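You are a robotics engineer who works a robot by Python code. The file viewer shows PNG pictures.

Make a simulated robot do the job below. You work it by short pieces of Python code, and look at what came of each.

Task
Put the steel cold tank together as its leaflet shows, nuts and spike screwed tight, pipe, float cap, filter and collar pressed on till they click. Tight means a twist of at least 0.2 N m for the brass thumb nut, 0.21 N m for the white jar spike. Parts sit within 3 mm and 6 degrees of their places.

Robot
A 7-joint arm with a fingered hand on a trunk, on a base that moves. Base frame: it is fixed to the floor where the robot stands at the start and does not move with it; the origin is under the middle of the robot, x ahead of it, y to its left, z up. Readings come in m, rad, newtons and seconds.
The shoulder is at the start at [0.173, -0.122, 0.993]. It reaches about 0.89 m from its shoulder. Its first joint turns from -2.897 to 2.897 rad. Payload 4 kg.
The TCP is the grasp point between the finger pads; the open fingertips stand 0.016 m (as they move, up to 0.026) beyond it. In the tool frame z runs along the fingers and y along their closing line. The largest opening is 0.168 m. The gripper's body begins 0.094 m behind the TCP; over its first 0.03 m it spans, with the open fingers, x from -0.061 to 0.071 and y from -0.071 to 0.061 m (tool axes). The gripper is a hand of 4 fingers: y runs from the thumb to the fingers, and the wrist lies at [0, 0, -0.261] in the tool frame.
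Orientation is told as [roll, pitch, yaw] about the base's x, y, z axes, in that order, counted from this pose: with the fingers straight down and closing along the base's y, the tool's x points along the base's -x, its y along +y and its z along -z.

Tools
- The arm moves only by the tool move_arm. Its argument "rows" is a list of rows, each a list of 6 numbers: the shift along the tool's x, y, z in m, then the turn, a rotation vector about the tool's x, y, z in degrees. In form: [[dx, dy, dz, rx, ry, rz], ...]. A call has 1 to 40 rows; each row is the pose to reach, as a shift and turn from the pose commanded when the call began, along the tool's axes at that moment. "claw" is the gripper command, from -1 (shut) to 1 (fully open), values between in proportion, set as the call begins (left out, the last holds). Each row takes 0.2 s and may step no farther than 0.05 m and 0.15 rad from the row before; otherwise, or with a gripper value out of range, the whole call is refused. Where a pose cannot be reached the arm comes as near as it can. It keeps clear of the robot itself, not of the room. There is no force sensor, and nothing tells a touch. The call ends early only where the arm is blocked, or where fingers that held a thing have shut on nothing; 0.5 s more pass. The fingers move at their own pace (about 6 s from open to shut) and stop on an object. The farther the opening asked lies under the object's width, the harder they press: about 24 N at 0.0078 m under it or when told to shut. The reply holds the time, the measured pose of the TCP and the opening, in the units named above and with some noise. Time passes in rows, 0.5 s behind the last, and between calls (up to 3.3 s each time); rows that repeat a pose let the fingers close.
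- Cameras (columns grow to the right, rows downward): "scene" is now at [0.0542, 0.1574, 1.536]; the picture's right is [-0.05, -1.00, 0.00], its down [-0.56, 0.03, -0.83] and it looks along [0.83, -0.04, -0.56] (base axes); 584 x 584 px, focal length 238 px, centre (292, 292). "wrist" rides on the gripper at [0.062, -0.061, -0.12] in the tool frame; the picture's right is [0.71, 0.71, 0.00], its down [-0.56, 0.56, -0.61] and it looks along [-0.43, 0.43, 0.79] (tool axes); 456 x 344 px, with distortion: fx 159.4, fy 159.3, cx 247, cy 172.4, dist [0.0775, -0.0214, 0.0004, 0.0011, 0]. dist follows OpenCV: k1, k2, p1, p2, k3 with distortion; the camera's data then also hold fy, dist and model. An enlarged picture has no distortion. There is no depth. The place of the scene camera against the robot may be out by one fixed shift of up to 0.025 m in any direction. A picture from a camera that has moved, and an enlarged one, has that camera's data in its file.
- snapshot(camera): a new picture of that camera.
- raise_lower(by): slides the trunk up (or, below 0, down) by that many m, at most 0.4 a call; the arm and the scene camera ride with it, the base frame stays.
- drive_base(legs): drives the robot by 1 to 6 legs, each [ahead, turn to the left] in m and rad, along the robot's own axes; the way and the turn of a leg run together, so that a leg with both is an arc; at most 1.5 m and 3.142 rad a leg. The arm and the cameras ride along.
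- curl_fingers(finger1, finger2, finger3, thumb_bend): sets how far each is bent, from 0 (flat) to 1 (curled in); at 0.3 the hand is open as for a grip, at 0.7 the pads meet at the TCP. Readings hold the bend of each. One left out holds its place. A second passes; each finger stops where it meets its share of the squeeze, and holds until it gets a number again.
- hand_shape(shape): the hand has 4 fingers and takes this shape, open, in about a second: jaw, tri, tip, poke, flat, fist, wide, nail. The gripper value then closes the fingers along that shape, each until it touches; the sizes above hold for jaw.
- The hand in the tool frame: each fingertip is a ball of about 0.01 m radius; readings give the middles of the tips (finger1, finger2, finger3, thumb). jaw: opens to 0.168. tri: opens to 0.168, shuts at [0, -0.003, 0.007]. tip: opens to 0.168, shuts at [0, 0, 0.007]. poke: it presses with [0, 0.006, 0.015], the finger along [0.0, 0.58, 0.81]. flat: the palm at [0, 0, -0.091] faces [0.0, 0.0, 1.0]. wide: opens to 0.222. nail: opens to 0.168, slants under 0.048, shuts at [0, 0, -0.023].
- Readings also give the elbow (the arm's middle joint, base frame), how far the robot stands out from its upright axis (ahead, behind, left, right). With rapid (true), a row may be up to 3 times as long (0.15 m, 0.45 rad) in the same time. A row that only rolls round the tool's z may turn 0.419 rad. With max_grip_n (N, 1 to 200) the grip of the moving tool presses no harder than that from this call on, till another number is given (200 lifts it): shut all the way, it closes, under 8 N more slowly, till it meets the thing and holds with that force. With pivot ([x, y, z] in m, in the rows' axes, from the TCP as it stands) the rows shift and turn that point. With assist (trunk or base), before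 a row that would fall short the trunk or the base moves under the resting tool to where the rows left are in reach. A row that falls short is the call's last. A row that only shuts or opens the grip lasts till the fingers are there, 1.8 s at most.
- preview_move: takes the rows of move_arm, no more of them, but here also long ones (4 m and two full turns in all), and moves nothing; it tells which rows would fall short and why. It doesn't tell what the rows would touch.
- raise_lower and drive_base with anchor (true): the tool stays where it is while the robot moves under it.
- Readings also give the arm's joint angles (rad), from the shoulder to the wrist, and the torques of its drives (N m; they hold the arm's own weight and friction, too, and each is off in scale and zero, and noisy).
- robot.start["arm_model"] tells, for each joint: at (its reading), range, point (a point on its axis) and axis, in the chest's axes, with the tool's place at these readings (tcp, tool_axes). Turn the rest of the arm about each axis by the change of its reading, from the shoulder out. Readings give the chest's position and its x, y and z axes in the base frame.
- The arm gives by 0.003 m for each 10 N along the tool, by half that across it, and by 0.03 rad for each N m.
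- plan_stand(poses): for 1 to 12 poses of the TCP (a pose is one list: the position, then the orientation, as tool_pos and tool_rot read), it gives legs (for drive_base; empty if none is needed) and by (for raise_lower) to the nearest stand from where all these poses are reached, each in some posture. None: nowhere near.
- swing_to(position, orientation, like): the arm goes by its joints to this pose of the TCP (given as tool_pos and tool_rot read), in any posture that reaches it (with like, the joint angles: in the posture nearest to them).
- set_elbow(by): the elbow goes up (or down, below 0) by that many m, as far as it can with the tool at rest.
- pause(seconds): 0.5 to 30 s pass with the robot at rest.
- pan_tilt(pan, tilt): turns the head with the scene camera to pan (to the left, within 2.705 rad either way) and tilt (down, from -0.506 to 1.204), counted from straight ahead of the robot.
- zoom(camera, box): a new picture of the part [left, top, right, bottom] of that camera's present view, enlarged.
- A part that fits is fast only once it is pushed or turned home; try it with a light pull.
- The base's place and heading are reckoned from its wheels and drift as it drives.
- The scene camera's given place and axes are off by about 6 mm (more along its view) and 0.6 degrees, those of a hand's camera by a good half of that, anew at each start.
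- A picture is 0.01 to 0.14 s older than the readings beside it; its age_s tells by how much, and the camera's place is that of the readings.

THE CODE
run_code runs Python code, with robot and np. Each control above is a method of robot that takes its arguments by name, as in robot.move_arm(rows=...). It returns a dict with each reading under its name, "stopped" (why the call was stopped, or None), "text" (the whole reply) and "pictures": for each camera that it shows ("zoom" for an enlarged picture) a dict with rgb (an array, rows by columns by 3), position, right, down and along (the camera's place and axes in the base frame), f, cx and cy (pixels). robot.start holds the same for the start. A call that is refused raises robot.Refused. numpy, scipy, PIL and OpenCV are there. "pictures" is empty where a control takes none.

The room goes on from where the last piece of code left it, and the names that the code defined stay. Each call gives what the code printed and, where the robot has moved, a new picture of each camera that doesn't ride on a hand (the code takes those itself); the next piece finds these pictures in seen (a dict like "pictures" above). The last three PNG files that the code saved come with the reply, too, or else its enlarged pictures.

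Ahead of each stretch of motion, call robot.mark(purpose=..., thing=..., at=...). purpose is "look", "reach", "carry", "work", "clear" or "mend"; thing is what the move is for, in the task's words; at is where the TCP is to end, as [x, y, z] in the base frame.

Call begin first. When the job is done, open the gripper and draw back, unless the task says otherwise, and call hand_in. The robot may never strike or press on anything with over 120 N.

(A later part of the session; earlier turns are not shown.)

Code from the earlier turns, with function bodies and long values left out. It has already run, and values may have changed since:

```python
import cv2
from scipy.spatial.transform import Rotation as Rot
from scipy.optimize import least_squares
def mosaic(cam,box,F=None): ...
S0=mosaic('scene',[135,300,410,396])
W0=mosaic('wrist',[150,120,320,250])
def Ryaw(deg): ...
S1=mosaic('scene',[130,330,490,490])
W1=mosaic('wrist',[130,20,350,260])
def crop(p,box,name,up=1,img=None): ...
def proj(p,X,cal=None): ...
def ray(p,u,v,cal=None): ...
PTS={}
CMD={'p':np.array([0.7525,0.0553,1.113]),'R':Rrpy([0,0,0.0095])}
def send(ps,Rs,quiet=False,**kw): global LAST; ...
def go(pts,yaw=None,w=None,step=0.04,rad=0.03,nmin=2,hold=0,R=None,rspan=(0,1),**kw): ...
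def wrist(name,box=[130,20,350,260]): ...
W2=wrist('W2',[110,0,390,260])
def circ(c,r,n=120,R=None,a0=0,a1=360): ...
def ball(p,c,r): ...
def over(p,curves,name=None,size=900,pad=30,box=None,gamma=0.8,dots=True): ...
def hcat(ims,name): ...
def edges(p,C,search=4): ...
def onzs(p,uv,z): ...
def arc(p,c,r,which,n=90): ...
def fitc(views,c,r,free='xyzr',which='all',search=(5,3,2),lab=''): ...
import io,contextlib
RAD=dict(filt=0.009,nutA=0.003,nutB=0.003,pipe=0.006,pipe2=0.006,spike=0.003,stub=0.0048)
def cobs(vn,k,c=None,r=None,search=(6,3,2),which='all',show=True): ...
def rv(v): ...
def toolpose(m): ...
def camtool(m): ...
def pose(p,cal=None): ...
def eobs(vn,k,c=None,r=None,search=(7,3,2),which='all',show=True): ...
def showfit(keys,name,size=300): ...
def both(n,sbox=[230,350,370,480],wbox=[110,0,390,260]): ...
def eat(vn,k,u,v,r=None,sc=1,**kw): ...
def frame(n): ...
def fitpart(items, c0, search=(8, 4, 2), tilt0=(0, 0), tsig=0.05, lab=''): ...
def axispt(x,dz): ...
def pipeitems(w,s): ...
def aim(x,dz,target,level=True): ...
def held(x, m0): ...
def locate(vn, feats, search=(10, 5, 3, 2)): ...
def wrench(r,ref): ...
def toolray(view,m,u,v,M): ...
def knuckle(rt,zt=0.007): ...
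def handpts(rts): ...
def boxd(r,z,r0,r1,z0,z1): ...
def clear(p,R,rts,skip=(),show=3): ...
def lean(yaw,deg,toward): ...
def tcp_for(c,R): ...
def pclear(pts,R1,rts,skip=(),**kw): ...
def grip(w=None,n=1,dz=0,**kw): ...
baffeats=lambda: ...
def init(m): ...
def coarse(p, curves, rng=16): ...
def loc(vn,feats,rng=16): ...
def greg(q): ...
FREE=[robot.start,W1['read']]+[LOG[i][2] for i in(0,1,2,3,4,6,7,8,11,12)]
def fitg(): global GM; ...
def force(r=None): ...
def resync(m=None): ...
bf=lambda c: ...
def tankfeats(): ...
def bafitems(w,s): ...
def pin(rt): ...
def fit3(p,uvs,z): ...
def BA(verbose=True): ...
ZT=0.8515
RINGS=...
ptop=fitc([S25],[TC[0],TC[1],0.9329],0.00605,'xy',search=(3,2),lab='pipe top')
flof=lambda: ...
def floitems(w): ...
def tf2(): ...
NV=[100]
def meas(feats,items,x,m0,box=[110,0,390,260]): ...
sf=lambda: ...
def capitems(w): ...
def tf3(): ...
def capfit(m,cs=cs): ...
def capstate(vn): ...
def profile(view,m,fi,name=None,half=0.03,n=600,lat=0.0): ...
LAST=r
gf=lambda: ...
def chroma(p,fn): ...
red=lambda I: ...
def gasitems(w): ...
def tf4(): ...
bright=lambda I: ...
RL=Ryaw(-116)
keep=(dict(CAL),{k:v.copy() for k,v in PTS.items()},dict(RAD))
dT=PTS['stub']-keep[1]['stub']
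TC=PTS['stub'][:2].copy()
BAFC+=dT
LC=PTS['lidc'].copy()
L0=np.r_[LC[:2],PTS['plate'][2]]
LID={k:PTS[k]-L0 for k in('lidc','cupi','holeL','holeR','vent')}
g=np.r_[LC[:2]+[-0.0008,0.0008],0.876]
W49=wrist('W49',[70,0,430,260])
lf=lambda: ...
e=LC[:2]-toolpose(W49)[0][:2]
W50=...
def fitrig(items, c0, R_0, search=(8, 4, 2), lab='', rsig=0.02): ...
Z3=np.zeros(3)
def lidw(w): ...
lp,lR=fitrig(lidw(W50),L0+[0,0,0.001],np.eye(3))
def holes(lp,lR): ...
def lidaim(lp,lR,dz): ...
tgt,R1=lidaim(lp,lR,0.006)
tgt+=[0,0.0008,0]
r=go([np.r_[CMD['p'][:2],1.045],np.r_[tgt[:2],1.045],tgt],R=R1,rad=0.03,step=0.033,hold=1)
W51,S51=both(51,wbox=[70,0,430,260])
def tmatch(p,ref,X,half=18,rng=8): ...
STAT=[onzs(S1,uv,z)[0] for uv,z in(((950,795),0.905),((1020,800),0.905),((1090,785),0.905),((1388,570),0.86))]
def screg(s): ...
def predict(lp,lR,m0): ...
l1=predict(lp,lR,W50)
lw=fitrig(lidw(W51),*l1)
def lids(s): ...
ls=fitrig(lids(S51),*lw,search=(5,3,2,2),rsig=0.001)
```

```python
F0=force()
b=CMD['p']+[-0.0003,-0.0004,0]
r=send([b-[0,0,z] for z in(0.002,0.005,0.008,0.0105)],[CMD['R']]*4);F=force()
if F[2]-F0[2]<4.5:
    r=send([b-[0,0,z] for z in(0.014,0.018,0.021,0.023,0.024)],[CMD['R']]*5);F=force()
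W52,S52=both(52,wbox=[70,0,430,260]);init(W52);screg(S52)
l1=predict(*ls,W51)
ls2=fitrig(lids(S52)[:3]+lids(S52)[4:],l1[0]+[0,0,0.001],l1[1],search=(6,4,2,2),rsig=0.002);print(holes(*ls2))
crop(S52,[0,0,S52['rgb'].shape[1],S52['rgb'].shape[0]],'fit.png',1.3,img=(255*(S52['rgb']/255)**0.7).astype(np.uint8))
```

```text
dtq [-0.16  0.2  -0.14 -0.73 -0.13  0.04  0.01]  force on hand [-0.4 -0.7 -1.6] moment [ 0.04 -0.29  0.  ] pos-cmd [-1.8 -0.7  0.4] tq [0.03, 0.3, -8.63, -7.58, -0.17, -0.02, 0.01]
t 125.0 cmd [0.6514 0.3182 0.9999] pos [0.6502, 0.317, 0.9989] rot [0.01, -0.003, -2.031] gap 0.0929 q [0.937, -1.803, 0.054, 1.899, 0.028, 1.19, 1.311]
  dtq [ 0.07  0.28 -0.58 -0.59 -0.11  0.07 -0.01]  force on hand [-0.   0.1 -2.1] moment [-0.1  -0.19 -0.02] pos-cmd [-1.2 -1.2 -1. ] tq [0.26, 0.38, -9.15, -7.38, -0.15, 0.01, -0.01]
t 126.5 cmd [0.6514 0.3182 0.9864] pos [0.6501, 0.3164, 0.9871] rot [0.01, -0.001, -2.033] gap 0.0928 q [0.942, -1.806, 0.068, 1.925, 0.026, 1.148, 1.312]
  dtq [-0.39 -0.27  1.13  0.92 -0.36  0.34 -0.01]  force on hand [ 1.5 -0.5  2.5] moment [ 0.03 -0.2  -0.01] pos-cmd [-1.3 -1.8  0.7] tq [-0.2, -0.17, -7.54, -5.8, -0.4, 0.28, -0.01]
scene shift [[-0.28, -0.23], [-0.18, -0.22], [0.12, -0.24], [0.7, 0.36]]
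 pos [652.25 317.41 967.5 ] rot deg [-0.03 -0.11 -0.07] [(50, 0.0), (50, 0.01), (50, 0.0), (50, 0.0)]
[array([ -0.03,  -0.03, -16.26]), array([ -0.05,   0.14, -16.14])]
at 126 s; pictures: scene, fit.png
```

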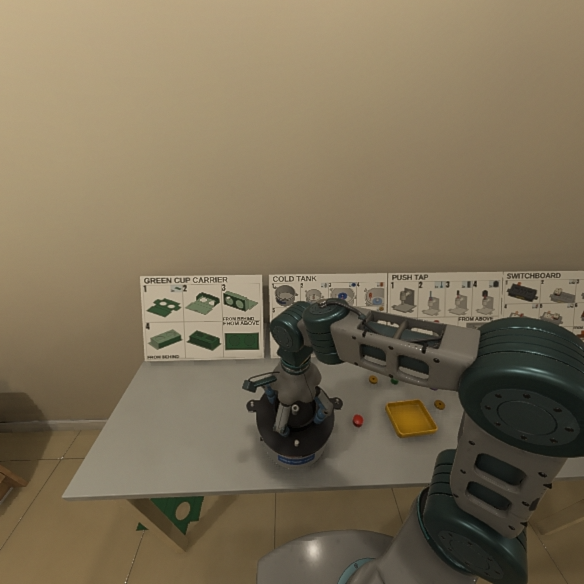

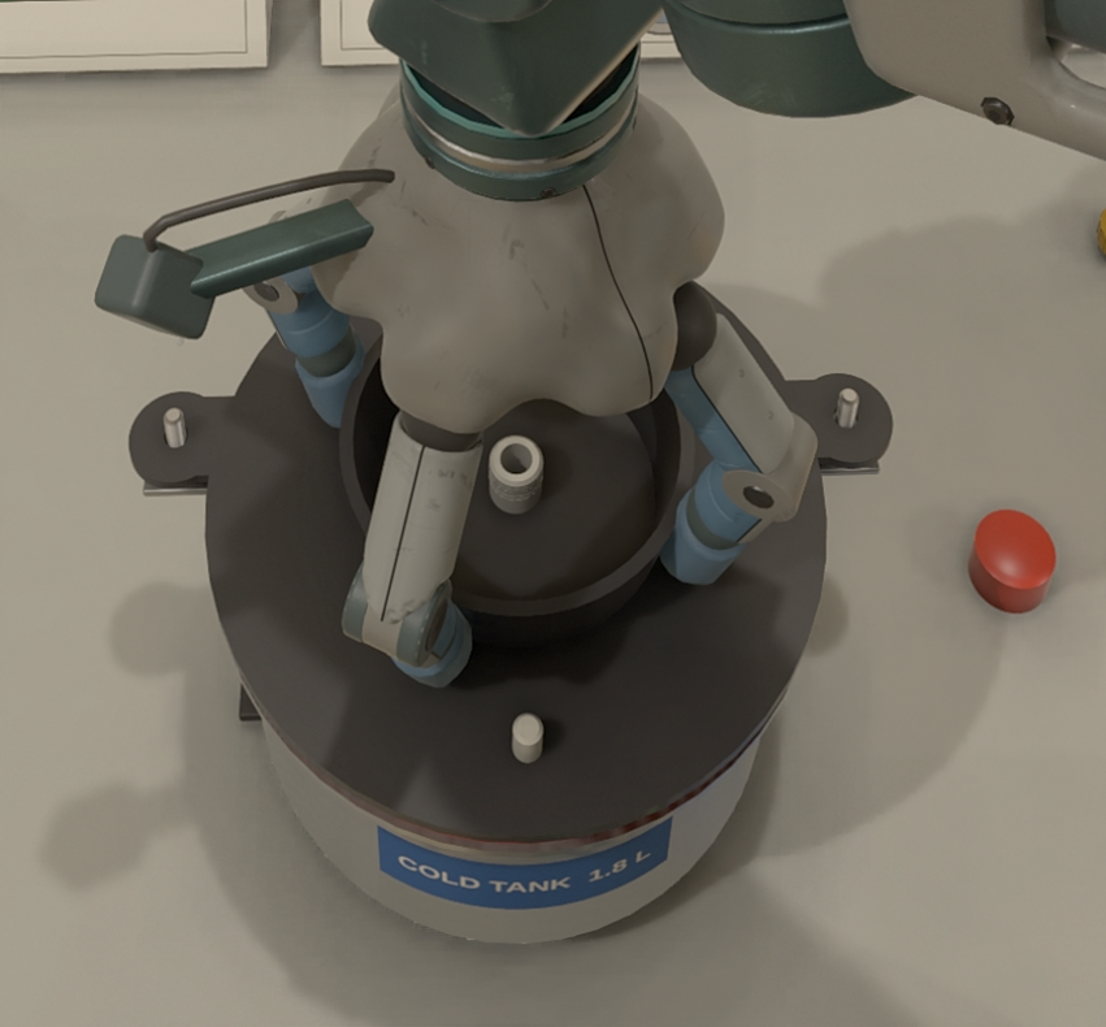

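```python
LP=ls2[0].copy()
RINGS['lid']=(TC,0,0.095,0.963,0.9676);RINGS['cup']=(TC,0.047,0.0533,0.985,0.9978);RINGS['cuplow']=(TC,0.044,0.051,0.9675,0.985);RINGS['boss']=(TC,0,0.008,0.96,0.984)
for k in('rod','pipe','baffle'): RINGS.pop(k)
robot.mark(purpose='clear',thing='black lid',at=[float(TC[0]),float(TC[1]),1.035])
r=grip(0.115,n=2,dz=0.001);print(r['fingertips'])
NA=PTS['nutA'].copy();RN=Ryaw(15)
hov=np.r_[NA[:2]+[0.0005,0.001],0.895]
pts=[np.r_[CMD['p'][:2],1.045],np.r_[hov[:2]+[-0.02,0.03],1.04],hov+[0,0,0.05],hov]
if r['finger_gap']>0.109 and pclear(pts,RN,0.066,rad=0.025,rspan=(0.1,0.95))>1:
    robot.mark(purpose='reach',thing='brass thumb nut',at=[float(NA[0]),float(NA[1]),0.868])
    r=go(pts,R=RN,rad=0.025,rspan=(0.1,0.95),hold=1,step=0.04) if False else go(np.r_[CMD['p'][:2],1.025],step=0.02)
    r=go([np.r_[CMD['p'][:2]+[0.01,-0.015],1.045]]+pts[1:],R=RN,w=0.04,rad=0.04,rspan=(0.0,0.95),hold=1)
    W53,S53=both(53,sbox=[230,340,460,480])
    crop(W53,[0,0,1698,1577],'z1.png',0.55);crop(S53,[0,0,S53['rgb'].shape[1],S53['rgb'].shape[0]],'z2.png',0.9)
```

```text
t 127.8 cmd [0.6514 0.3182 0.9874] pos [0.6506, 0.318, 0.9867] rot [0.01, -0.003, -2.031] gap 0.1157 q [0.942, -1.808, 0.07, 1.927, 0.026, 1.147, 1.314]
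[[0.0668, -0.0002, 0.0059], [-0.0008, 0.0664, 0.0075], [-0.0672, -0.0002, 0.0055], [-0.0006, -0.0677, 0.0071]]
min clearance (('cup', 2.8), 0) of 40
t 128.6 cmd [0.6514 0.3182 1.025 ] pos [0.6491, 0.3168, 1.0255] rot [0.01, -0.001, -2.031] gap 0.1158 q [0.911, -1.785, 0.014, 1.855, 0.035, 1.272, 1.311]
t 132.9 cmd [0.8102 0.0523 0.895 ] pos [0.8077, 0.052, 0.8943] rot [-0.002, 0.001, 0.264] gap 0.0388 q [1.223, -1.23, 0.497, 1.669, 0.003, 0.974, -1.822]
at 133 s; pictures: scene, z1.png, z2.png
```

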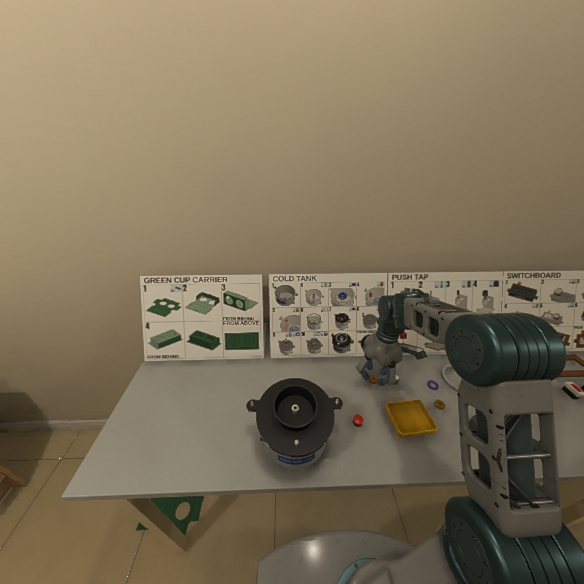

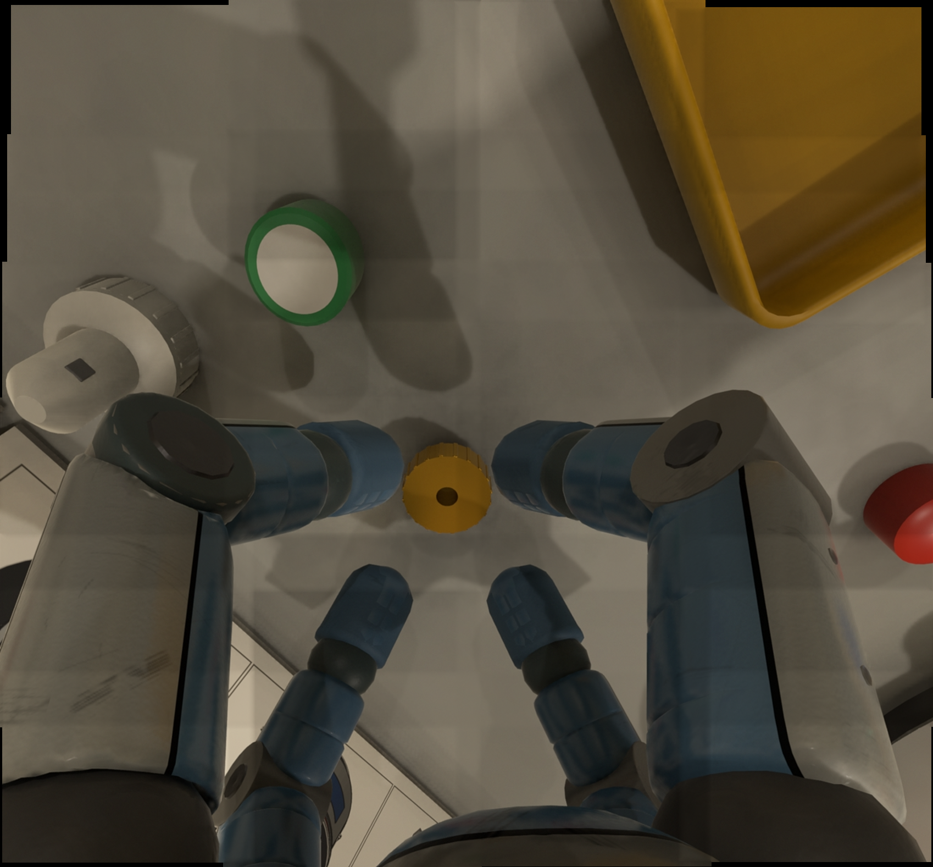

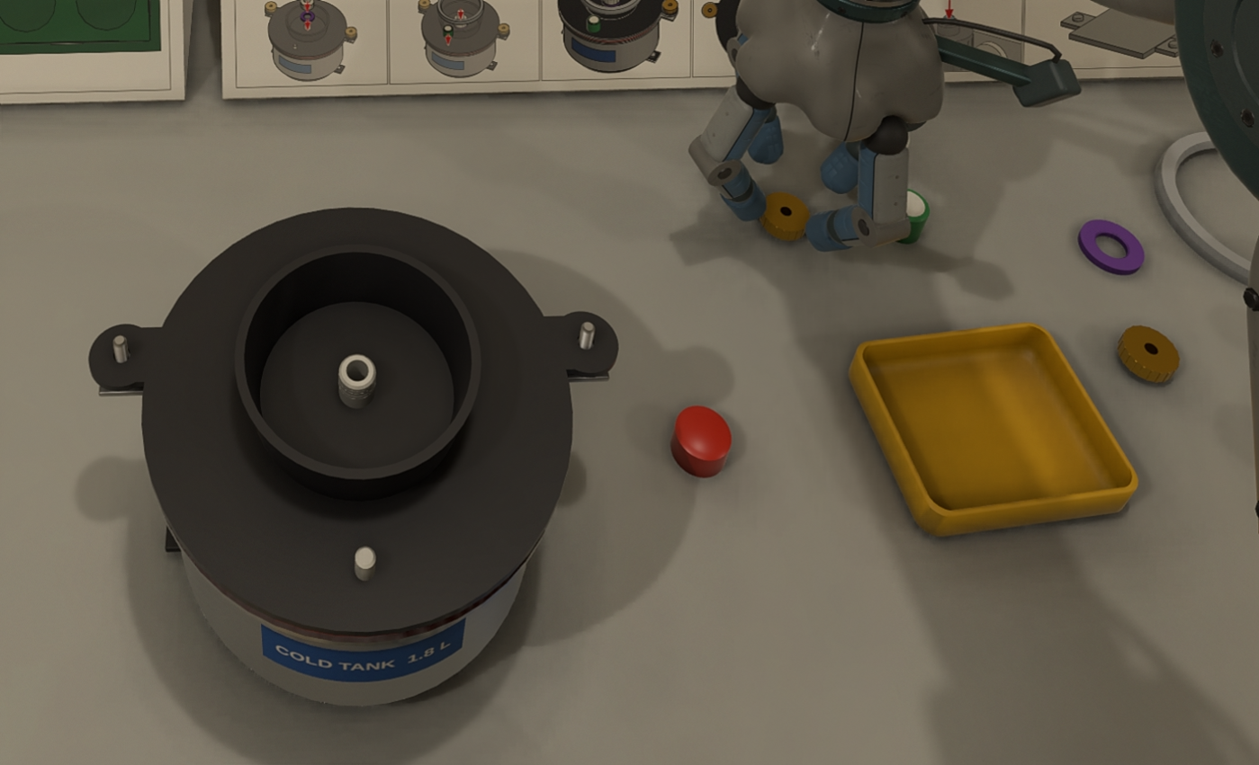

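```python
FREE.append(LAST);fitg()
nf=lambda:[(PTS['filt'],RAD['filt'],'all'),(NA,RAD['nutA'],'all')]
loc('W53',nf());print(toolpose(W53)[0],NA)
no=fitc([W53,W1,W2],NA,0.0132,'r',which='far',search=(5,3,2),lab='nut outer');NR=no[3]
nb=fitc([S0,W0],NA-[0,0,0.0098],NR,'z',which='near',search=(3,2),lab='nut body bottom')
g=np.r_[NA[:2]-W53['d'][:2]*0.4,0.8678]
r=go(g,step=0.009,w=0.033,hold=1);force()
W54=wrist('W54',[110,0,390,260]);loc('W54',nf());print(toolpose(W54)[0],NA)
cs=[circ(NA,0.0032,30),circ(NA,NR,60),circ(nb[:3],NR,60),circ([NA[0],NA[1],ZT],0.007,40)]
hcat([over(v,cs,None,450,pad=12,gamma=0.6) for v in(W54,S0,W0)],'z1.png')
```

```text
[ 2.23  1.4   0.94  0.21  0.1   0.06 -0.38 -0.07 -0.07  0.  ] [0.23 0.26 0.22 0.21 0.08 0.08 0.02]
W53 d [-1.21 -0.44 -0.41 -0.17  0.1   2.05] [(60, 0.0), (60, 0.13)]
[0.80901542 0.05183698 0.89459315] [0.80972857 0.05127614 0.86498968]
nut outer [809.73  51.28 864.99  13.55] mad 0.07 [90, 90, 90]
nut body bottom [809.73  51.28 855.9   13.55] mad 0.00 [87, 83]
t 134.4 cmd [0.8102 0.0515 0.8678] pos [0.809, 0.051, 0.8676] rot [-0.002, 0.001, 0.262] gap 0.0342 q [1.225, -1.229, 0.548, 1.691, 0.002, 0.901, -1.824]
  dtq [-0.27  0.    0.2   0.07  0.08 -0.08  0.01]  force on hand [-0.5 -0.1  0.7] moment [ 0.13 -0.05  0.01] pos-cmd [-1.2 -0.5 -0.2] tq [-0.06, 0.1, -12.9, -5.98, 0.01, -0.15, 0.01]
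W54 d [-0.96 -1.16  0.12 -0.23  0.09  0.95] [(60, 0.0), (60, 0.12)]
[0.80924964 0.05029098 0.86791522] [0.80972857 0.05127614 0.86498968]
at 134 s; pictures: scene, z1.png
```

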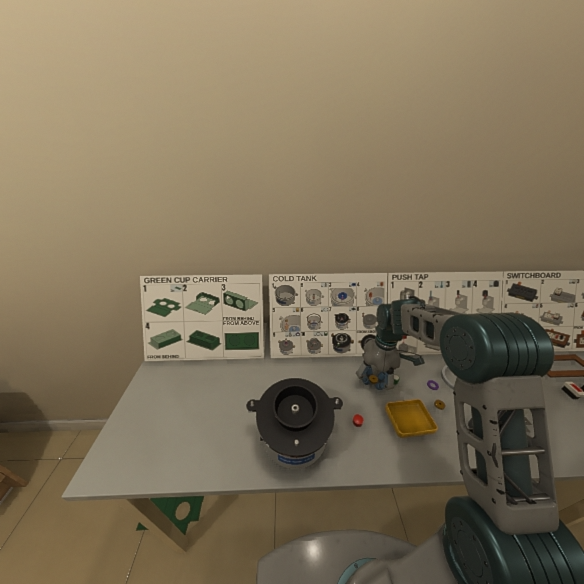

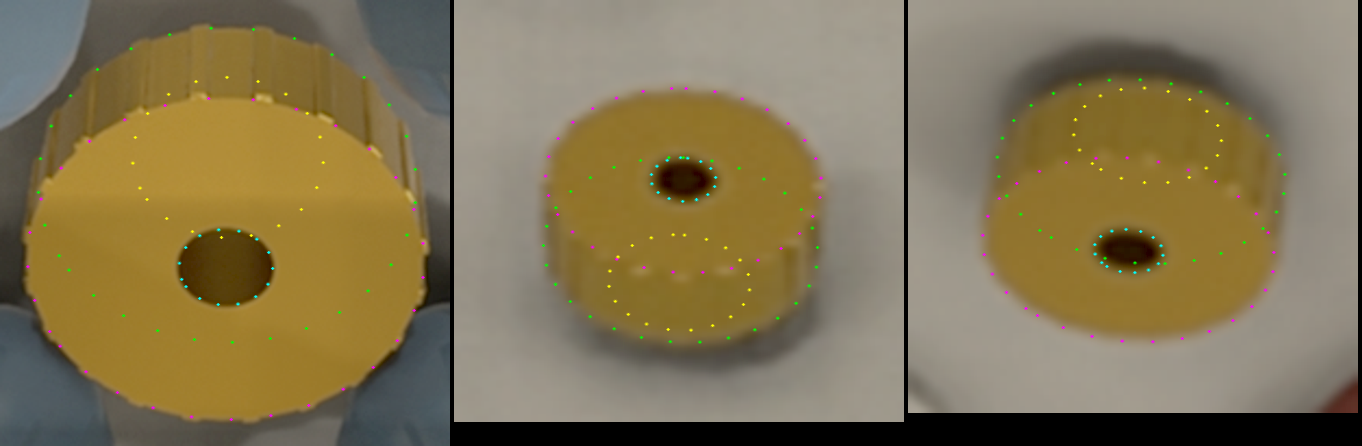

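```python
p=CMD['p']+[0.0003,0.0006,-0.0003]
r=send([p]*3,[RN]*3,claw=-1);force();print(r['fingertips'])
W55=wrist('W55',[110,0,390,260]);loc('W55',nf()[:1]);print(toolpose(W55)[0])
def camang(w): o,_=pose(w);t=toolpose(w)[0];return np.degrees(np.arctan2(o[1]-t[1],o[0]-t[0]))
def nutitems(w):
    a=camang(w);return [(w,0,0.0033,'all')]+[(w,0,0.0135,(a+k-14,a+k+14)) for k in(0,90,180,270)]
fitpart(nutitems(W54),NA,search=(4,2))
xn=fitpart(nutitems(W55),NA+[0,0,0.001],search=(8,5,3,2))
```

```text
t 136.0 cmd [0.8105 0.0521 0.8675] pos [0.8085, 0.052, 0.8667] rot [-0.002, 0.001, 0.262] gap 0.0248 q [1.225, -1.229, 0.548, 1.693, 0.003, 0.899, -1.822]
  dtq [-0.09  0.12 -0.11 -0.23  0.01  0.02 -0.01]  force on hand [-0.3  0.1 -0.5] moment [-0.   -0.1  -0.01] pos-cmd [-2.  -0.1 -0.8] tq [0.12, 0.22, -13.21, -6.27, -0.05, -0.05, -0.01]
[[0.0203, -0.0006, 0.0055], [-0.0003, 0.0199, 0.0059], [-0.0202, -0.0001, 0.0058], [0.0002, -0.0192, 0.0041]]
W55 d [-1.1  -0.78  0.15 -0.   -0.   -0.01] [(60, 0.0)]
[0.80941392 0.05127078 0.86765131]
 pos [809.08  50.18 866.78] tilt deg [0.48 0.27] [(60, 0.03), (45, 0.05), (60, 0.11), (60, 0.06), (58, 0.15)]
 pos [809.09  50.74 867.35] tilt deg [0.48 2.16] [(60, 0.04), (49, 0.06), (60, 0.11), (60, 0.05), (60, 0.18)]
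at 136 s; pictures: scene, fit.png
```

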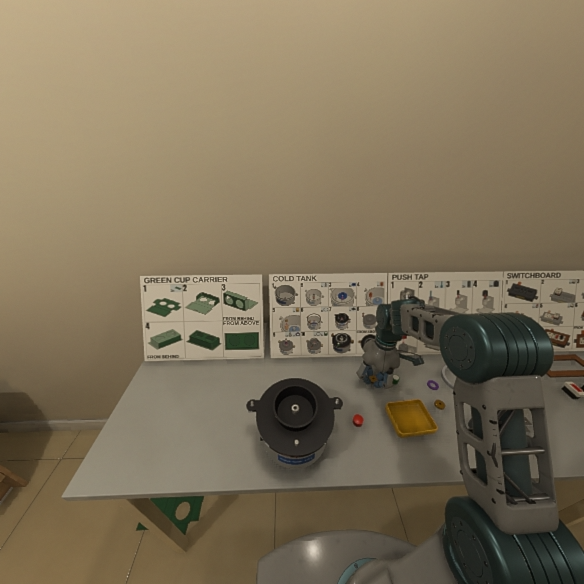

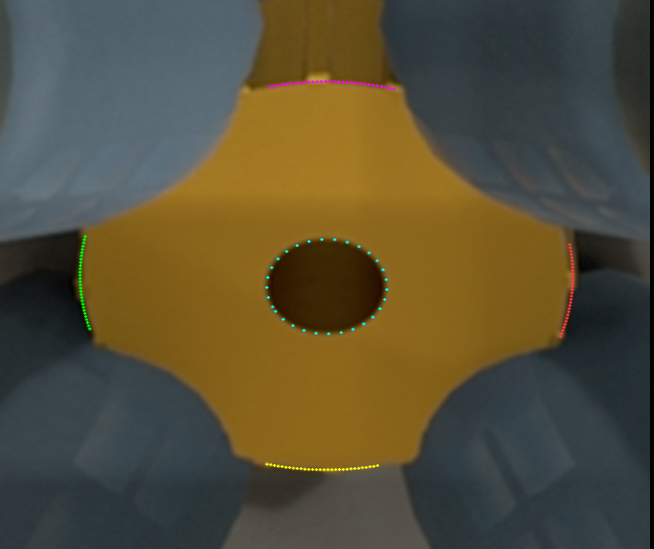

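```python
def nutitems(w):
    a=camang(w);return [(w,0,0.00335,'all')]+[(w,0,0.0137,(a+k-14,a+k+14)) for k in(0,90,180,270)]
fitpart(nutitems(W54),NA,search=(4,2));xn=fitpart(nutitems(W55),NA+[0,0,0.001],search=(8,5,3,2))
SL=PTS['studL'].copy();SR=PTS['studR'].copy()
R1=Ryaw(122);tgt=np.r_[SL[:2]+[0,0.0007],1.0]
pts=[CMD['p']+[0,0,0.06],np.r_[CMD['p'][:2]+[-0.03,0.06],1.04],np.r_[tgt[:2],1.04],tgt]
if pclear(pts,R1,0.02,rad=0.035,rspan=(0.08,0.92),skip=('studL',))>3:
    robot.mark(purpose='carry',thing='brass thumb nut',at=[float(SL[0]),float(SL[1]),0.99])
    r=go(pts,R=R1,rad=0.035,rspan=(0.08,0.92),hold=1);print(r['fingertips'])
    W56,S56=both(56,sbox=[220,350,370,480]);screg(S56);init(W56)
    crop(W56,[0,0,1698,1577],'z1.png',0.6,img=(255*(W56['rgb']/255)**0.7).astype(np.uint8));crop(S56,[0,0,S56['rgb'].shape[1],S56['rgb'].shape[0]],'z2.png',1.2,img=(255*(S56['rgb']/255)**0.7).astype(np.uint8))
```

```text
pos [809.76  51.28 865.  ] tilt deg [0.55 0.22] [(60, 0.04), (45, 0.05), (60, 0.1), (60, 0.06), (59, 0.16)]
 pos [809.75  51.82 865.63] tilt deg [0.53 2.14] [(60, 0.04), (49, 0.06), (60, 0.11), (60, 0.05), (60, 0.19)]
min clearance (('lid', 17.4), 39) of 40
t 140.0 cmd [0.6732 0.4243 1.    ] pos [0.6711, 0.4251, 0.9984] rot [-0.001, -0.002, 2.13] gap 0.0248 q [0.646, -1.644, 0.234, 1.658, -0.003, 1.248, -2.69]
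[[0.0203, -0.0006, 0.0055], [-0.0003, 0.0199, 0.0059], [-0.0202, -0.0001, 0.0058], [0.0002, -0.0192, 0.0041]]
scene shift [[0.0, -0.34], [-0.0, -0.34], [0.11, -0.42], [0.49, 0.18]]
at 140 s; pictures: scene, fit.png, z1.png, z2.png
```

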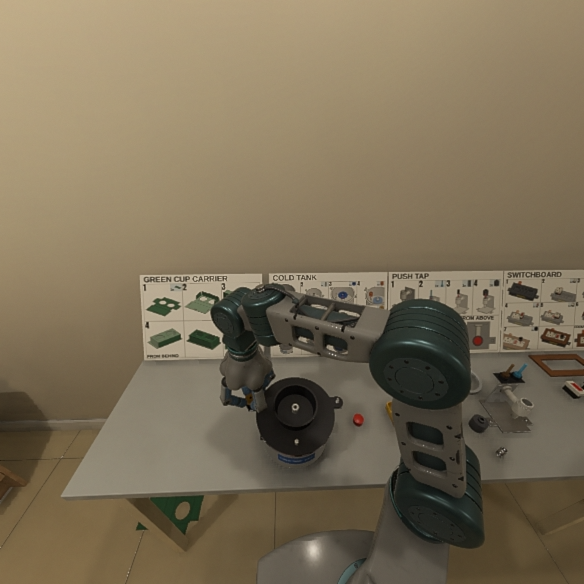

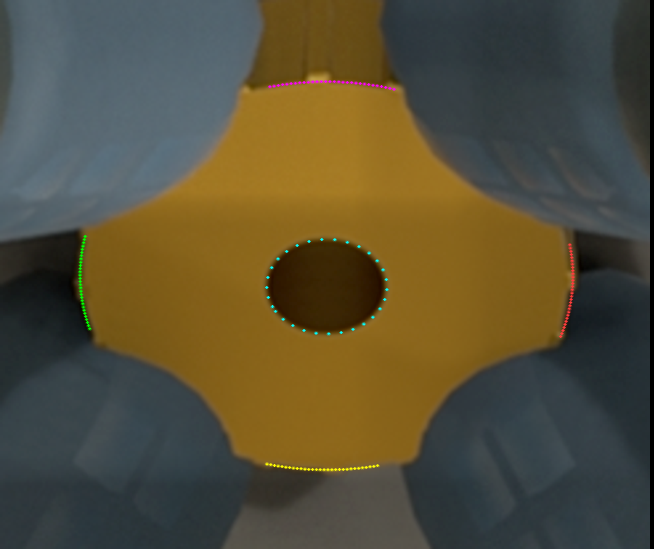

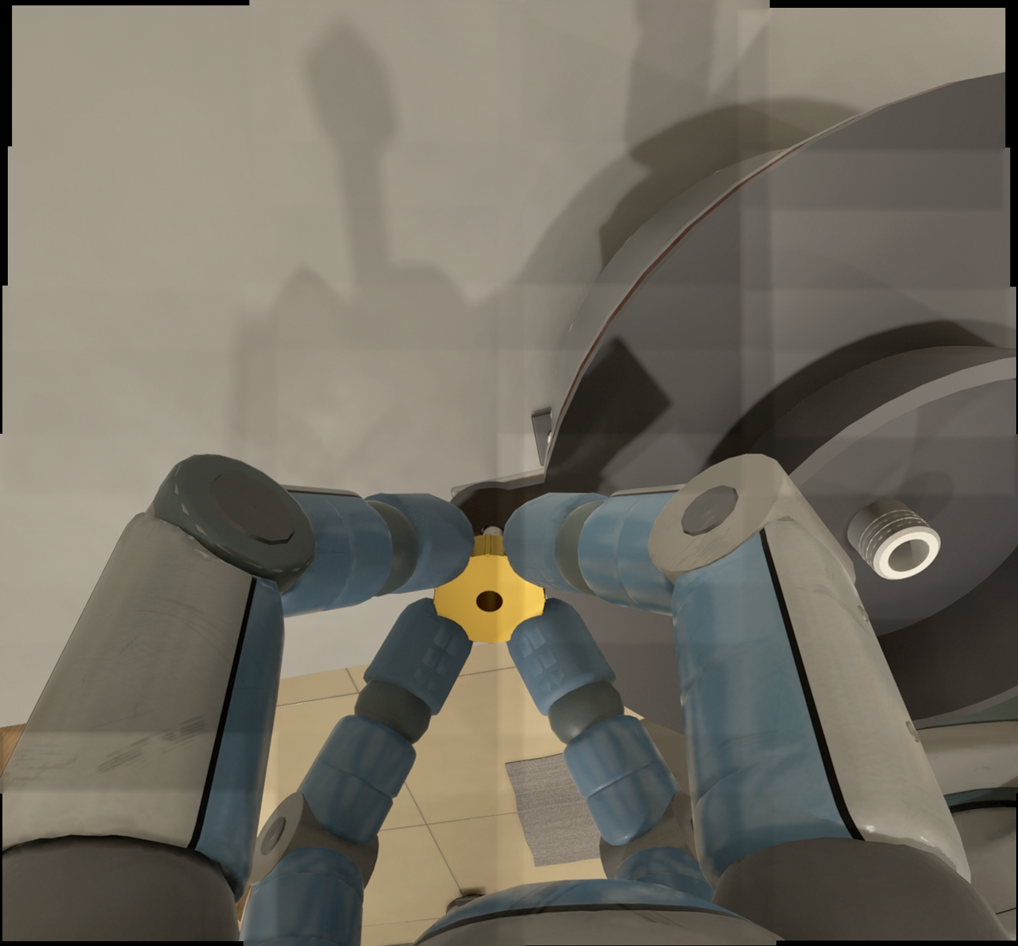

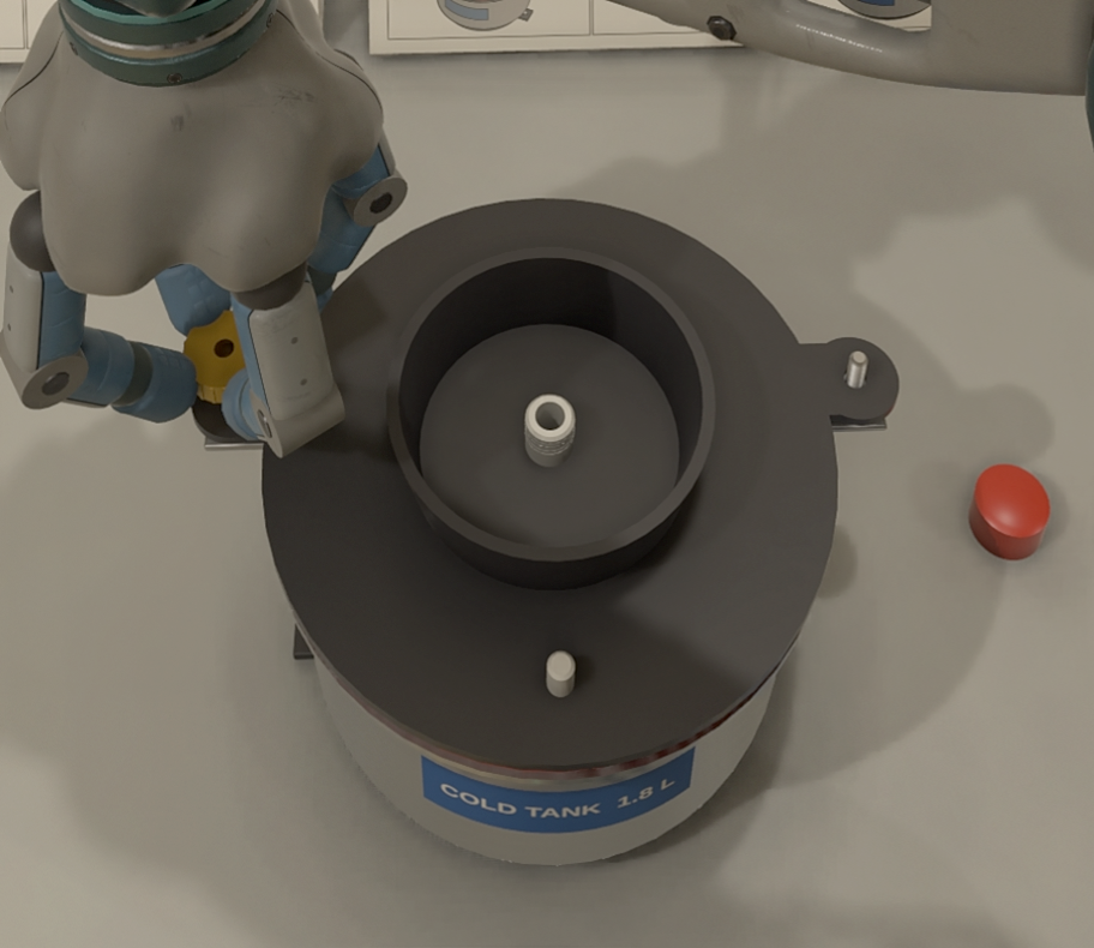

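```python
screg(S53)
def lidall(s): return [(s,LID['lidc'],RAD['lidc'],'all'),(s,LID['holeL'],0.015,(-10,100)),(s,LID['holeR'],0.015,(260,370)),(s,Z3,RAD['plate'],(-60,60)),(s,LID['cupi'],RAD['cupi'],(-80,80))]
LP,LR=fitrig(lidall(S53),LP,np.eye(3),search=(3,2,2),rsig=0.001);print(holes(LP,LR))
Lw=lambda k:LP+LR@LID[k]
def lfL(): return [(Lw('lidc'),RAD['lidc'],'all'),(Lw('cupi'),RAD['cupi'],(5,50)),(LP,RAD['plate'],(10,65))]
loc('W56',lfL())
xh=held(xn,W55)
x56=fitpart(nutitems(W56)+[(S56,0,0.0032,'all')],xh[:3]+W56['d'][:3]-CMD['R']@W55['cmd'][1].T@W55['d'][:3],search=(8,5,3,2))
print('err',(axispt(x56,-0.014)-SL)*1000,'in hand',(x56[:3]-toolpose(W56)[0])*1000)
x_=fitpart(nutitems(W56),x56[:3],search=(3,2))
over(W56,[circ(c,r_,60) if w_=='all' else circ(c,r_,60,None,*w_) for c,r_,w_ in lfL()]+[circ(Lw('holeL'),0.0039,30),circ(Lw('holeL'),0.015,60)],'z1.png',1000)
```

```text
scene shift [[0.01, -0.07], [-0.13, -0.1], [-0.33, -0.13], [-0.25, -0.05]]
 pos [652.17 317.36 967.57] rot deg [ 0.   -0.05 -0.04] [(50, 0.01), (50, 0.01), (50, 0.0), (50, 0.0), (50, 0.01)]
[array([ -0.17,  -0.07, -16.13]), array([ -0.08,   0.1 , -16.15])]
W56 d [-0.44 -0.21 -0.53  0.24 -0.37 -0.01] [(60, 0.04), (57, 0.03), (58, 0.05)]
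 pos [671.89 424.47 996.83] tilt deg [-1.49  1.21] [(60, 0.04), (60, 0.04), (60, 0.08), (60, 0.05), (60, 0.04), (60, 0.0)]
err [-0.9598145   0.61425375  3.1134588 ] in hand [-0.87887272  0.41758222 -2.63605183]
 pos [671.84 424.49 996.76] tilt deg [-1.42  1.29] [(60, 0.04), (60, 0.04), (60, 0.08), (60, 0.05), (60, 0.04)]
at 140 s; pictures: fit.png, z1.png
```

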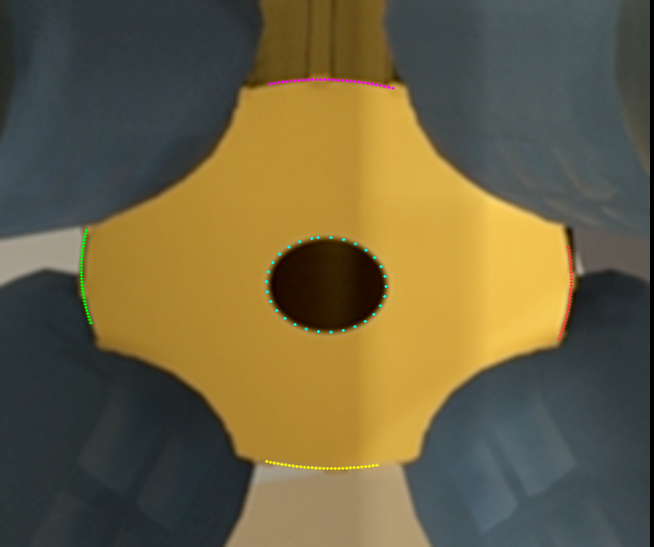

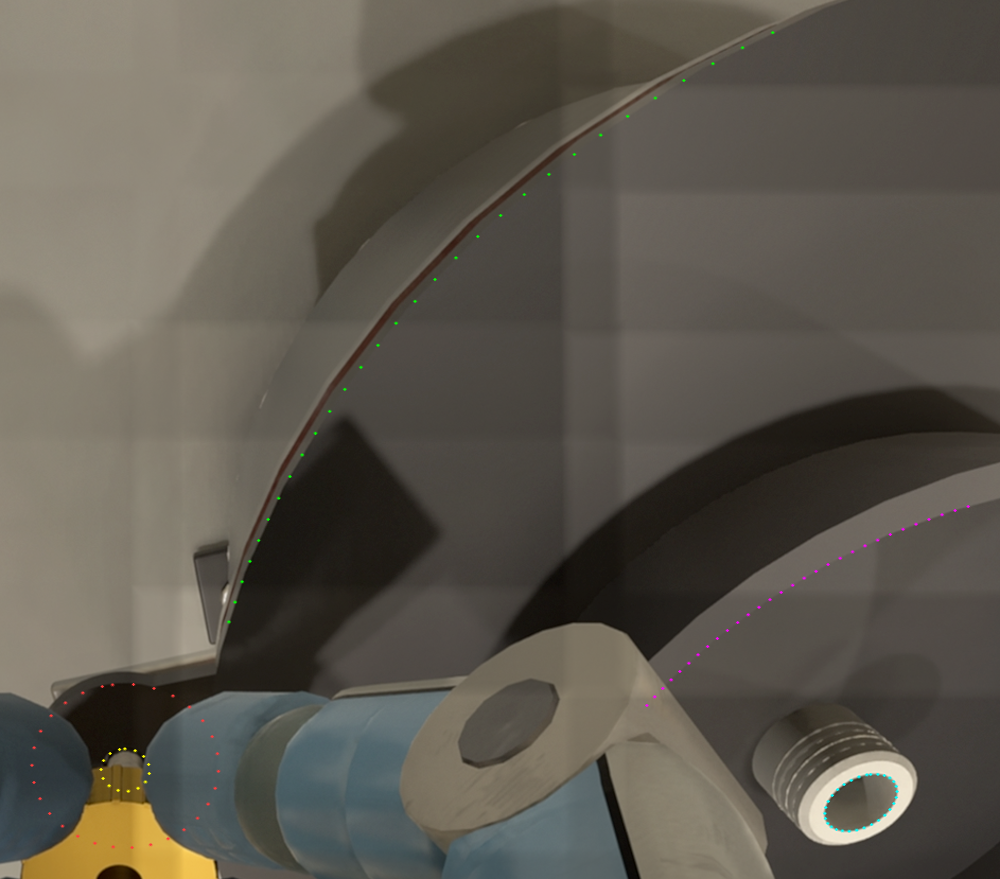

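```python
FREE.append(LAST);fitg()
r=go(CMD['p']+[0.0007,-0.0005,-0.002]);x,m=meas(lfL(),nutitems,x56,W56);e=axispt(x,-0.014)-SL;print('err',e*1000)
if np.linalg.norm(e[:2])<0.0009:
    b=CMD['p']-e*[.5,.5,1]
    r=send([b-[0,0,z] for z in(0.0003,0.0015,0.003)],[CMD['R']]*3);F=force()
    x,m=meas(lfL(),nutitems,x,m);print('err',(axispt(x,-0.014)-SL)*1000)
    for i in range(3):
        if F[2]>2.5: break
        r=go(CMD['p']-[0,0,0.003]);F=force()
        x,m=meas(lfL(),nutitems,x,m);print('err',(axispt(x,-0.014)-SL)*1000)
```

```text
[ 2.27  1.38  0.91  0.22  0.08 -0.03 -0.49 -0.07 -0.07  0.01] [0.22 0.26 0.22 0.2  0.08 0.08 0.02]
t 141.0 cmd [0.6739 0.4238 0.998 ] pos [0.6725, 0.4224, 0.9982] rot [-0.001, -0.002, 2.128] gap 0.0248 q [0.759, -1.749, 0.305, 1.578, -0.003, 1.255, -2.698]
W109 d [-1.67 -1.82 -1.52 -0.14  5.96 -0.02] [(60, 0.02), (54, 0.03), (48, 0.09)]
 pos [671.32 422.36 993.75] tilt deg [-1.07  0.92] [(60, 0.04), (60, 0.04), (60, 0.11), (60, 0.05), (60, 0.04)]
err [-1.63615513 -1.42501257  0.0204228 ]
at 141 s; pictures: scene, fit.png
```

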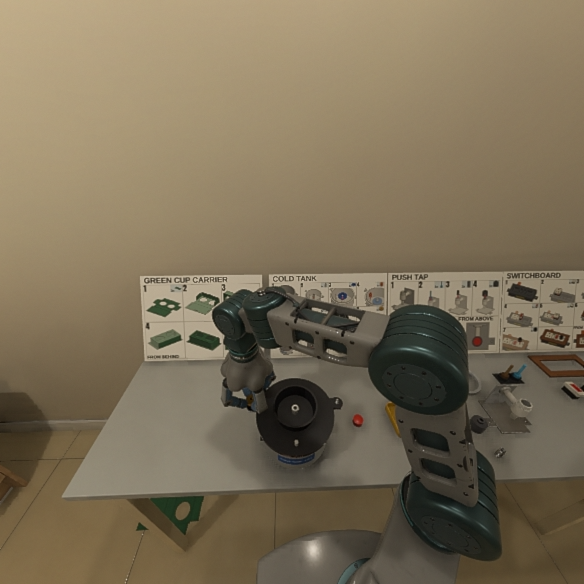

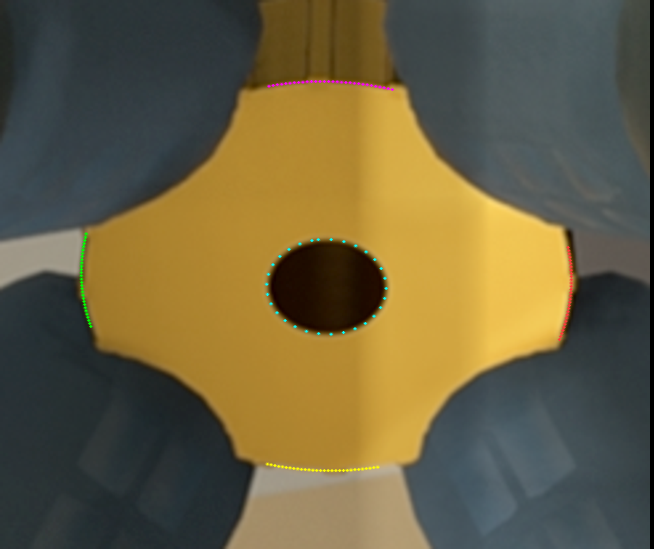

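```python
def stereo(feats,items,x,m0,sitem,sbox,quiet=True):
    NV[0]+=1;w,s=both(NV[0],sbox=sbox)
    with contextlib.redirect_stdout(io.StringIO()) as f:
        screg(s);loc('W%d'%NV[0],feats)
        t0,R_0=toolpose(m0);t1,R_1=toolpose(w);Rc=R_1@R_0.T;n=Rc@frame(np.r_[x[3:],1])[:,2];c=t1+Rc@(x[:3]-t0)
        it=items(w);sh=coarse(w,[circ(c+[0,0,it[0][1]],it[0][2],40)],20);o,d=ray(w,*(proj(w,c)+sh));c=o+d*np.dot(c-o,d)
        xm=fitpart(it,c,tilt0=n[:2],search=(6,4,3,2))
        c=xm[:3]+[0,0,sitem[0]];sh=coarse(s,[circ(c,sitem[1],40)],7);cs_=fitc([s],onzs(s,proj(s,c)+sh,c[2])[0],sitem[1],'xy',search=(2,2))
    L=f.getvalue().strip().split('\n');print('\n'.join(L[1:]));print('  scene minus wrist',((cs_[:2]-c[:2])*1000).round(2),'in hand',((xm[:3]-t1)*1000).round(2))
    return xm,w,s
def lfL(): return [(Lw('lidc'),RAD['lidc'],'all'),(Lw('cupi'),RAD['cupi'],(5,50)),(Lw('cupi'),0.053,(5,50)),(Lw('holeL'),0.015,(-15,35))]
x,m,s=stereo(lfL(),nutitems,x56,W56,(0,0.0032),[220,360,370,480]);e=axispt(x,-0.014)-SL;print('err',e*1000);force()
```

```text
W110 d [-0.97 -1.2  -0.31  0.56 -0.47 -0.11] [(60, 0.02), (56, 0.04), (55, 0.04), (49, 0.06)]
 pos [672.06 422.99 994.98] tilt deg [-1.44  0.95] [(60, 0.02), (60, 0.04), (60, 0.11), (60, 0.05), (60, 0.04)]
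 [672.75 423.14 994.98   3.2 ] mad 0.01 [90]
  scene minus wrist [0.7  0.15] in hand [-0.89  0.42 -2.71]
err [-0.80971168 -0.80865154  1.26089994]
  dtq [ 0.16 -0.14 -0.1  -0.01 -0.09 -0.14  0.02]  force on hand [ 0.3 -0.   0.2] moment [-0.21 -0.01  0.02] pos-cmd [-1.4 -1.4  0.2] tq [0.38, -0.06, -11.59, -6.89, -0.17, -0.22, 0.03]
at 141 s; pictures: fit.png
```

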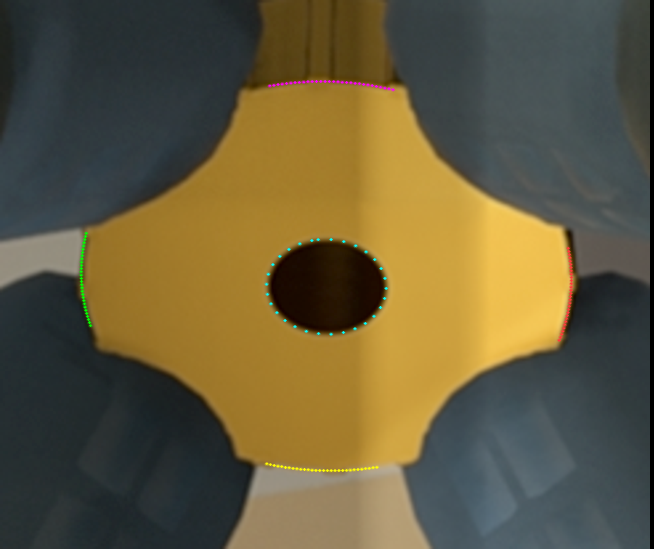

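```python
b=CMD['p']+[0.0002,0.0004,0]
r=send([b-[0,0,z] for z in(0.0005,0.0015,0.003,0.004)],[CMD['R']]*4);F=force()
x,m,s=stereo(lfL(),nutitems,x,m,(0,0.0032),[220,360,370,480]);e=axispt(x,-0.014)-SL;print('err',e*1000)
for i in range(3):
    if F[2]>2.5: break
    r=go(CMD['p']-[0,0,0.003]);F=force()
    x,m,s=stereo(lfL(),nutitems,x,m,(0,0.0032),[220,360,370,480]);e=axispt(x,-0.014)-SL;print('err',e*1000)
```

```text
t 142.1 cmd [0.6741 0.4242 0.994 ] pos [0.6732, 0.4236, 0.9928] rot [-0.001, -0.002, 2.128] gap 0.0248 q [0.759, -1.749, 0.312, 1.585, -0.003, 1.243, -2.698]
  dtq [ 0.25 -0.07  0.11 -0.13  0.12 -0.09 -0.01]  force on hand [-0.5  0.   0.2] moment [ 0.03  0.09 -0.  ] pos-cmd [-0.9 -0.6 -1.2] tq [0.47, 0.01, -11.44, -6.99, 0.04, -0.17, 0.0]
W111 d [-0.57 -0.56 -1.13  0.64 -0.22  0.08] [(60, 0.03), (56, 0.04), (54, 0.03), (45, 0.05)]
 pos [672.7  424.01 990.19] tilt deg [-1.37  0.95] [(60, 0.02), (60, 0.04), (60, 0.08), (60, 0.05), (60, 0.04)]
 [673.12 424.17 990.19   3.2 ] mad 0.01 [90]
  scene minus wrist [0.42 0.15] in hand [-0.85  0.41 -2.67]
err [-0.18778083  0.216464   -3.52812704]
t 142.8 cmd [0.6741 0.4242 0.991 ] pos [0.6741, 0.4246, 0.9905] rot [-0.001, -0.002, 2.128] gap 0.0248 q [0.761, -1.749, 0.316, 1.588, -0.003, 1.236, -2.698]
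  dtq [ 0.1   0.15  0.12 -0.09  0.04 -0.11 -0.01]  force on hand [-0.6 -0.2  0.3] moment [-0.02 -0.03 -0.01] pos-cmd [-0.   0.4 -0.5] tq [0.32, 0.23, -11.46, -6.94, -0.04, -0.19, 0.0]
W112 d [-0.52 -0.5  -0.06  0.61 -0.24  0.13] [(60, 0.03), (56, 0.04), (54, 0.03), (42, 0.04)]
 pos [672.78 424.06 988.27] tilt deg [-1.22  0.78] [(60, 0.04), (60, 0.04), (60, 0.11), (60, 0.05), (60, 0.04)]
 [673.27 424.17 988.27   3.2 ] mad 0.00 [90]
  scene minus wrist [0.49 0.11] in hand [-0.81  0.39 -2.67]
err [-0.13450899  0.30217279 -5.45447069]
t 143.5 cmd [0.6741 0.4242 0.988 ] pos [0.6727, 0.424, 0.9881] rot [-0.001, -0.002, 2.128] gap 0.0248 q [0.763, -1.752, 0.318, 1.595, -0.003, 1.227, -2.697]
  dtq [-0.91  0.23  0.19 -0.86 -0.14 -0.21 -0.05]  force on hand [-1.1 -2.3 -0.6] moment [ 0.3  -0.3  -0.05] pos-cmd [-1.4 -0.2  0.1] tq [-0.69, 0.31, -11.4, -7.7, -0.22, -0.29, -0.04]
W113 d [-0.8  -1.   -0.1   0.51 -0.55 -0.19] [(60, 0.03), (54, 0.04), (53, 0.03), (38, 0.04)]
 pos [672.67 423.45 985.29] tilt deg [-0.48  0.64] [(60, 0.0), (60, 0.04), (60, 0.11), (60, 0.05), (60, 0.04)]
 [673.14 423.55 985.29   3.2 ] mad 0.08 [90]
  scene minus wrist [0.47 0.1 ] in hand [-0.65  0.28 -2.61]
err [-0.4305588  -0.26978602 -8.44017176]
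t 144.4 cmd [0.6741 0.4242 0.985 ] pos [0.6726, 0.4241, 0.9878] rot [-0.001, -0.002, 2.128] gap 0.0248 q [0.761, -1.751, 0.319, 1.595, -0.003, 1.225, -2.697]
  dtq [-1.34 -0.38  1.59  0.25 -0.25 -0.83 -0.01]  force on hand [-0.8 -3.8  4.6] moment [ 0.07 -0.07 -0.01] pos-cmd [-1.5 -0.1  2.8] tq [-1.12, -0.3, -10.01, -6.59, -0.33, -0.91, 0.0]
W114 d [-0.96 -1.02  2.31  0.18 -0.07 -0.27] [(60, 0.03), (52, 0.04), (55, 0.04), (39, 0.05)]
 pos [672.5  423.33 985.  ] tilt deg [-0.45  0.69] [(60, 0.0), (60, 0.04), (60, 0.08), (60, 0.05), (60, 0.04)]
 [673.29 423.61 985.     3.2 ] mad 0.01 [90]
  scene minus wrist [0.78 0.29] in hand [-0.66  0.18 -2.31]
err [-0.60519623 -0.40445026 -8.72927895]
at 144 s; pictures: scene, fit.png
```

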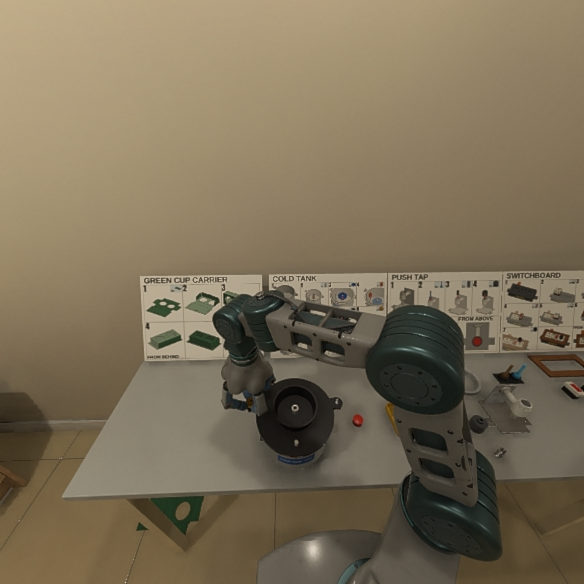

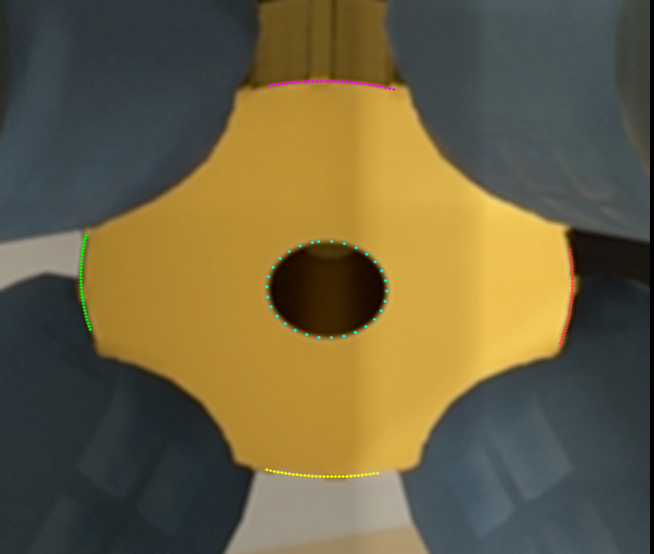

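```python
def turn(deg,dz,piv,stepdeg=20,hold=0,**kw):
    n=max(2,int(np.ceil(abs(deg)/stepdeg))+1);t=np.arange(n)+.5;v=np.minimum(1,np.minimum(t,n-t)/1.0);u=np.cumsum(v)/v.sum()
    ps=[];Rs=[];a=np.r_[(CMD['p']-piv)[:2],0];base=CMD['p']-a
    for x_ in u:
        ps.append(base+rv([0,0,-np.radians(deg*x_)])@a+[0,0,dz*x_]);Rs.append(CMD['R']@rv([0,0,np.radians(deg*x_)]))
    return send(ps+ps[-1:]*hold,Rs+Rs[-1:]*hold,**kw)
robot.mark(purpose='work',thing='brass thumb nut',at=[float(SL[0]),float(SL[1]),0.984])
piv=CMD['p']+[-0.0008,0.0001,0]
r=turn(120,0.0,piv);force();print(r['fingertips'])
def nutscene(S,zg,box):
    s=mosaic('scene',box);return s
def look(n,c,sbox,half=110):
    w,s=both(n,sbox=sbox);screg(s);init(w)
    ims=[]
    for v,h in((w,260),(s,half)):
        uv=proj(v,c);ims.append(over(v,[c],None,600,box=[uv[0]-h,uv[1]-h,uv[0]+h,uv[1]+h],gamma=0.65))
    hcat(ims,'fit.png');print('tool',toolpose(w)[0].round(4));return w,s
w,s=look(57,np.r_[SL[:2],0.985],[220,360,370,480])
```

```text
t 146.3 cmd [0.6728 0.4236 0.985 ] pos [0.6711, 0.4226, 0.9868] rot [-0.003, -0.001, 0.033] gap 0.0249 q [0.794, -1.787, 0.339, 1.569, 0.009, 1.237, -0.609]
  dtq [ 0.05 -0.4   1.73  1.2  -0.07 -0.34  0.05]  force on hand [ 0.3 -0.6  5.1] moment [-0.22  0.1   0.05] pos-cmd [-1.7 -1.   1.8] tq [0.27, -0.32, -10.08, -5.64, -0.14, -0.41, 0.06]
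[[0.0192, 0.0002, 0.0064], [0.0001, 0.0201, 0.0057], [-0.0202, -0.0001, 0.0058], [0.0002, -0.0192, 0.0041]]
scene shift [[-0.46, -0.05], [-0.39, 0.06], [-0.12, -0.14], [-0.02, 0.41]]
tool [0.6718 0.4224 0.9874]
at 146 s; pictures: scene, fit.png
```

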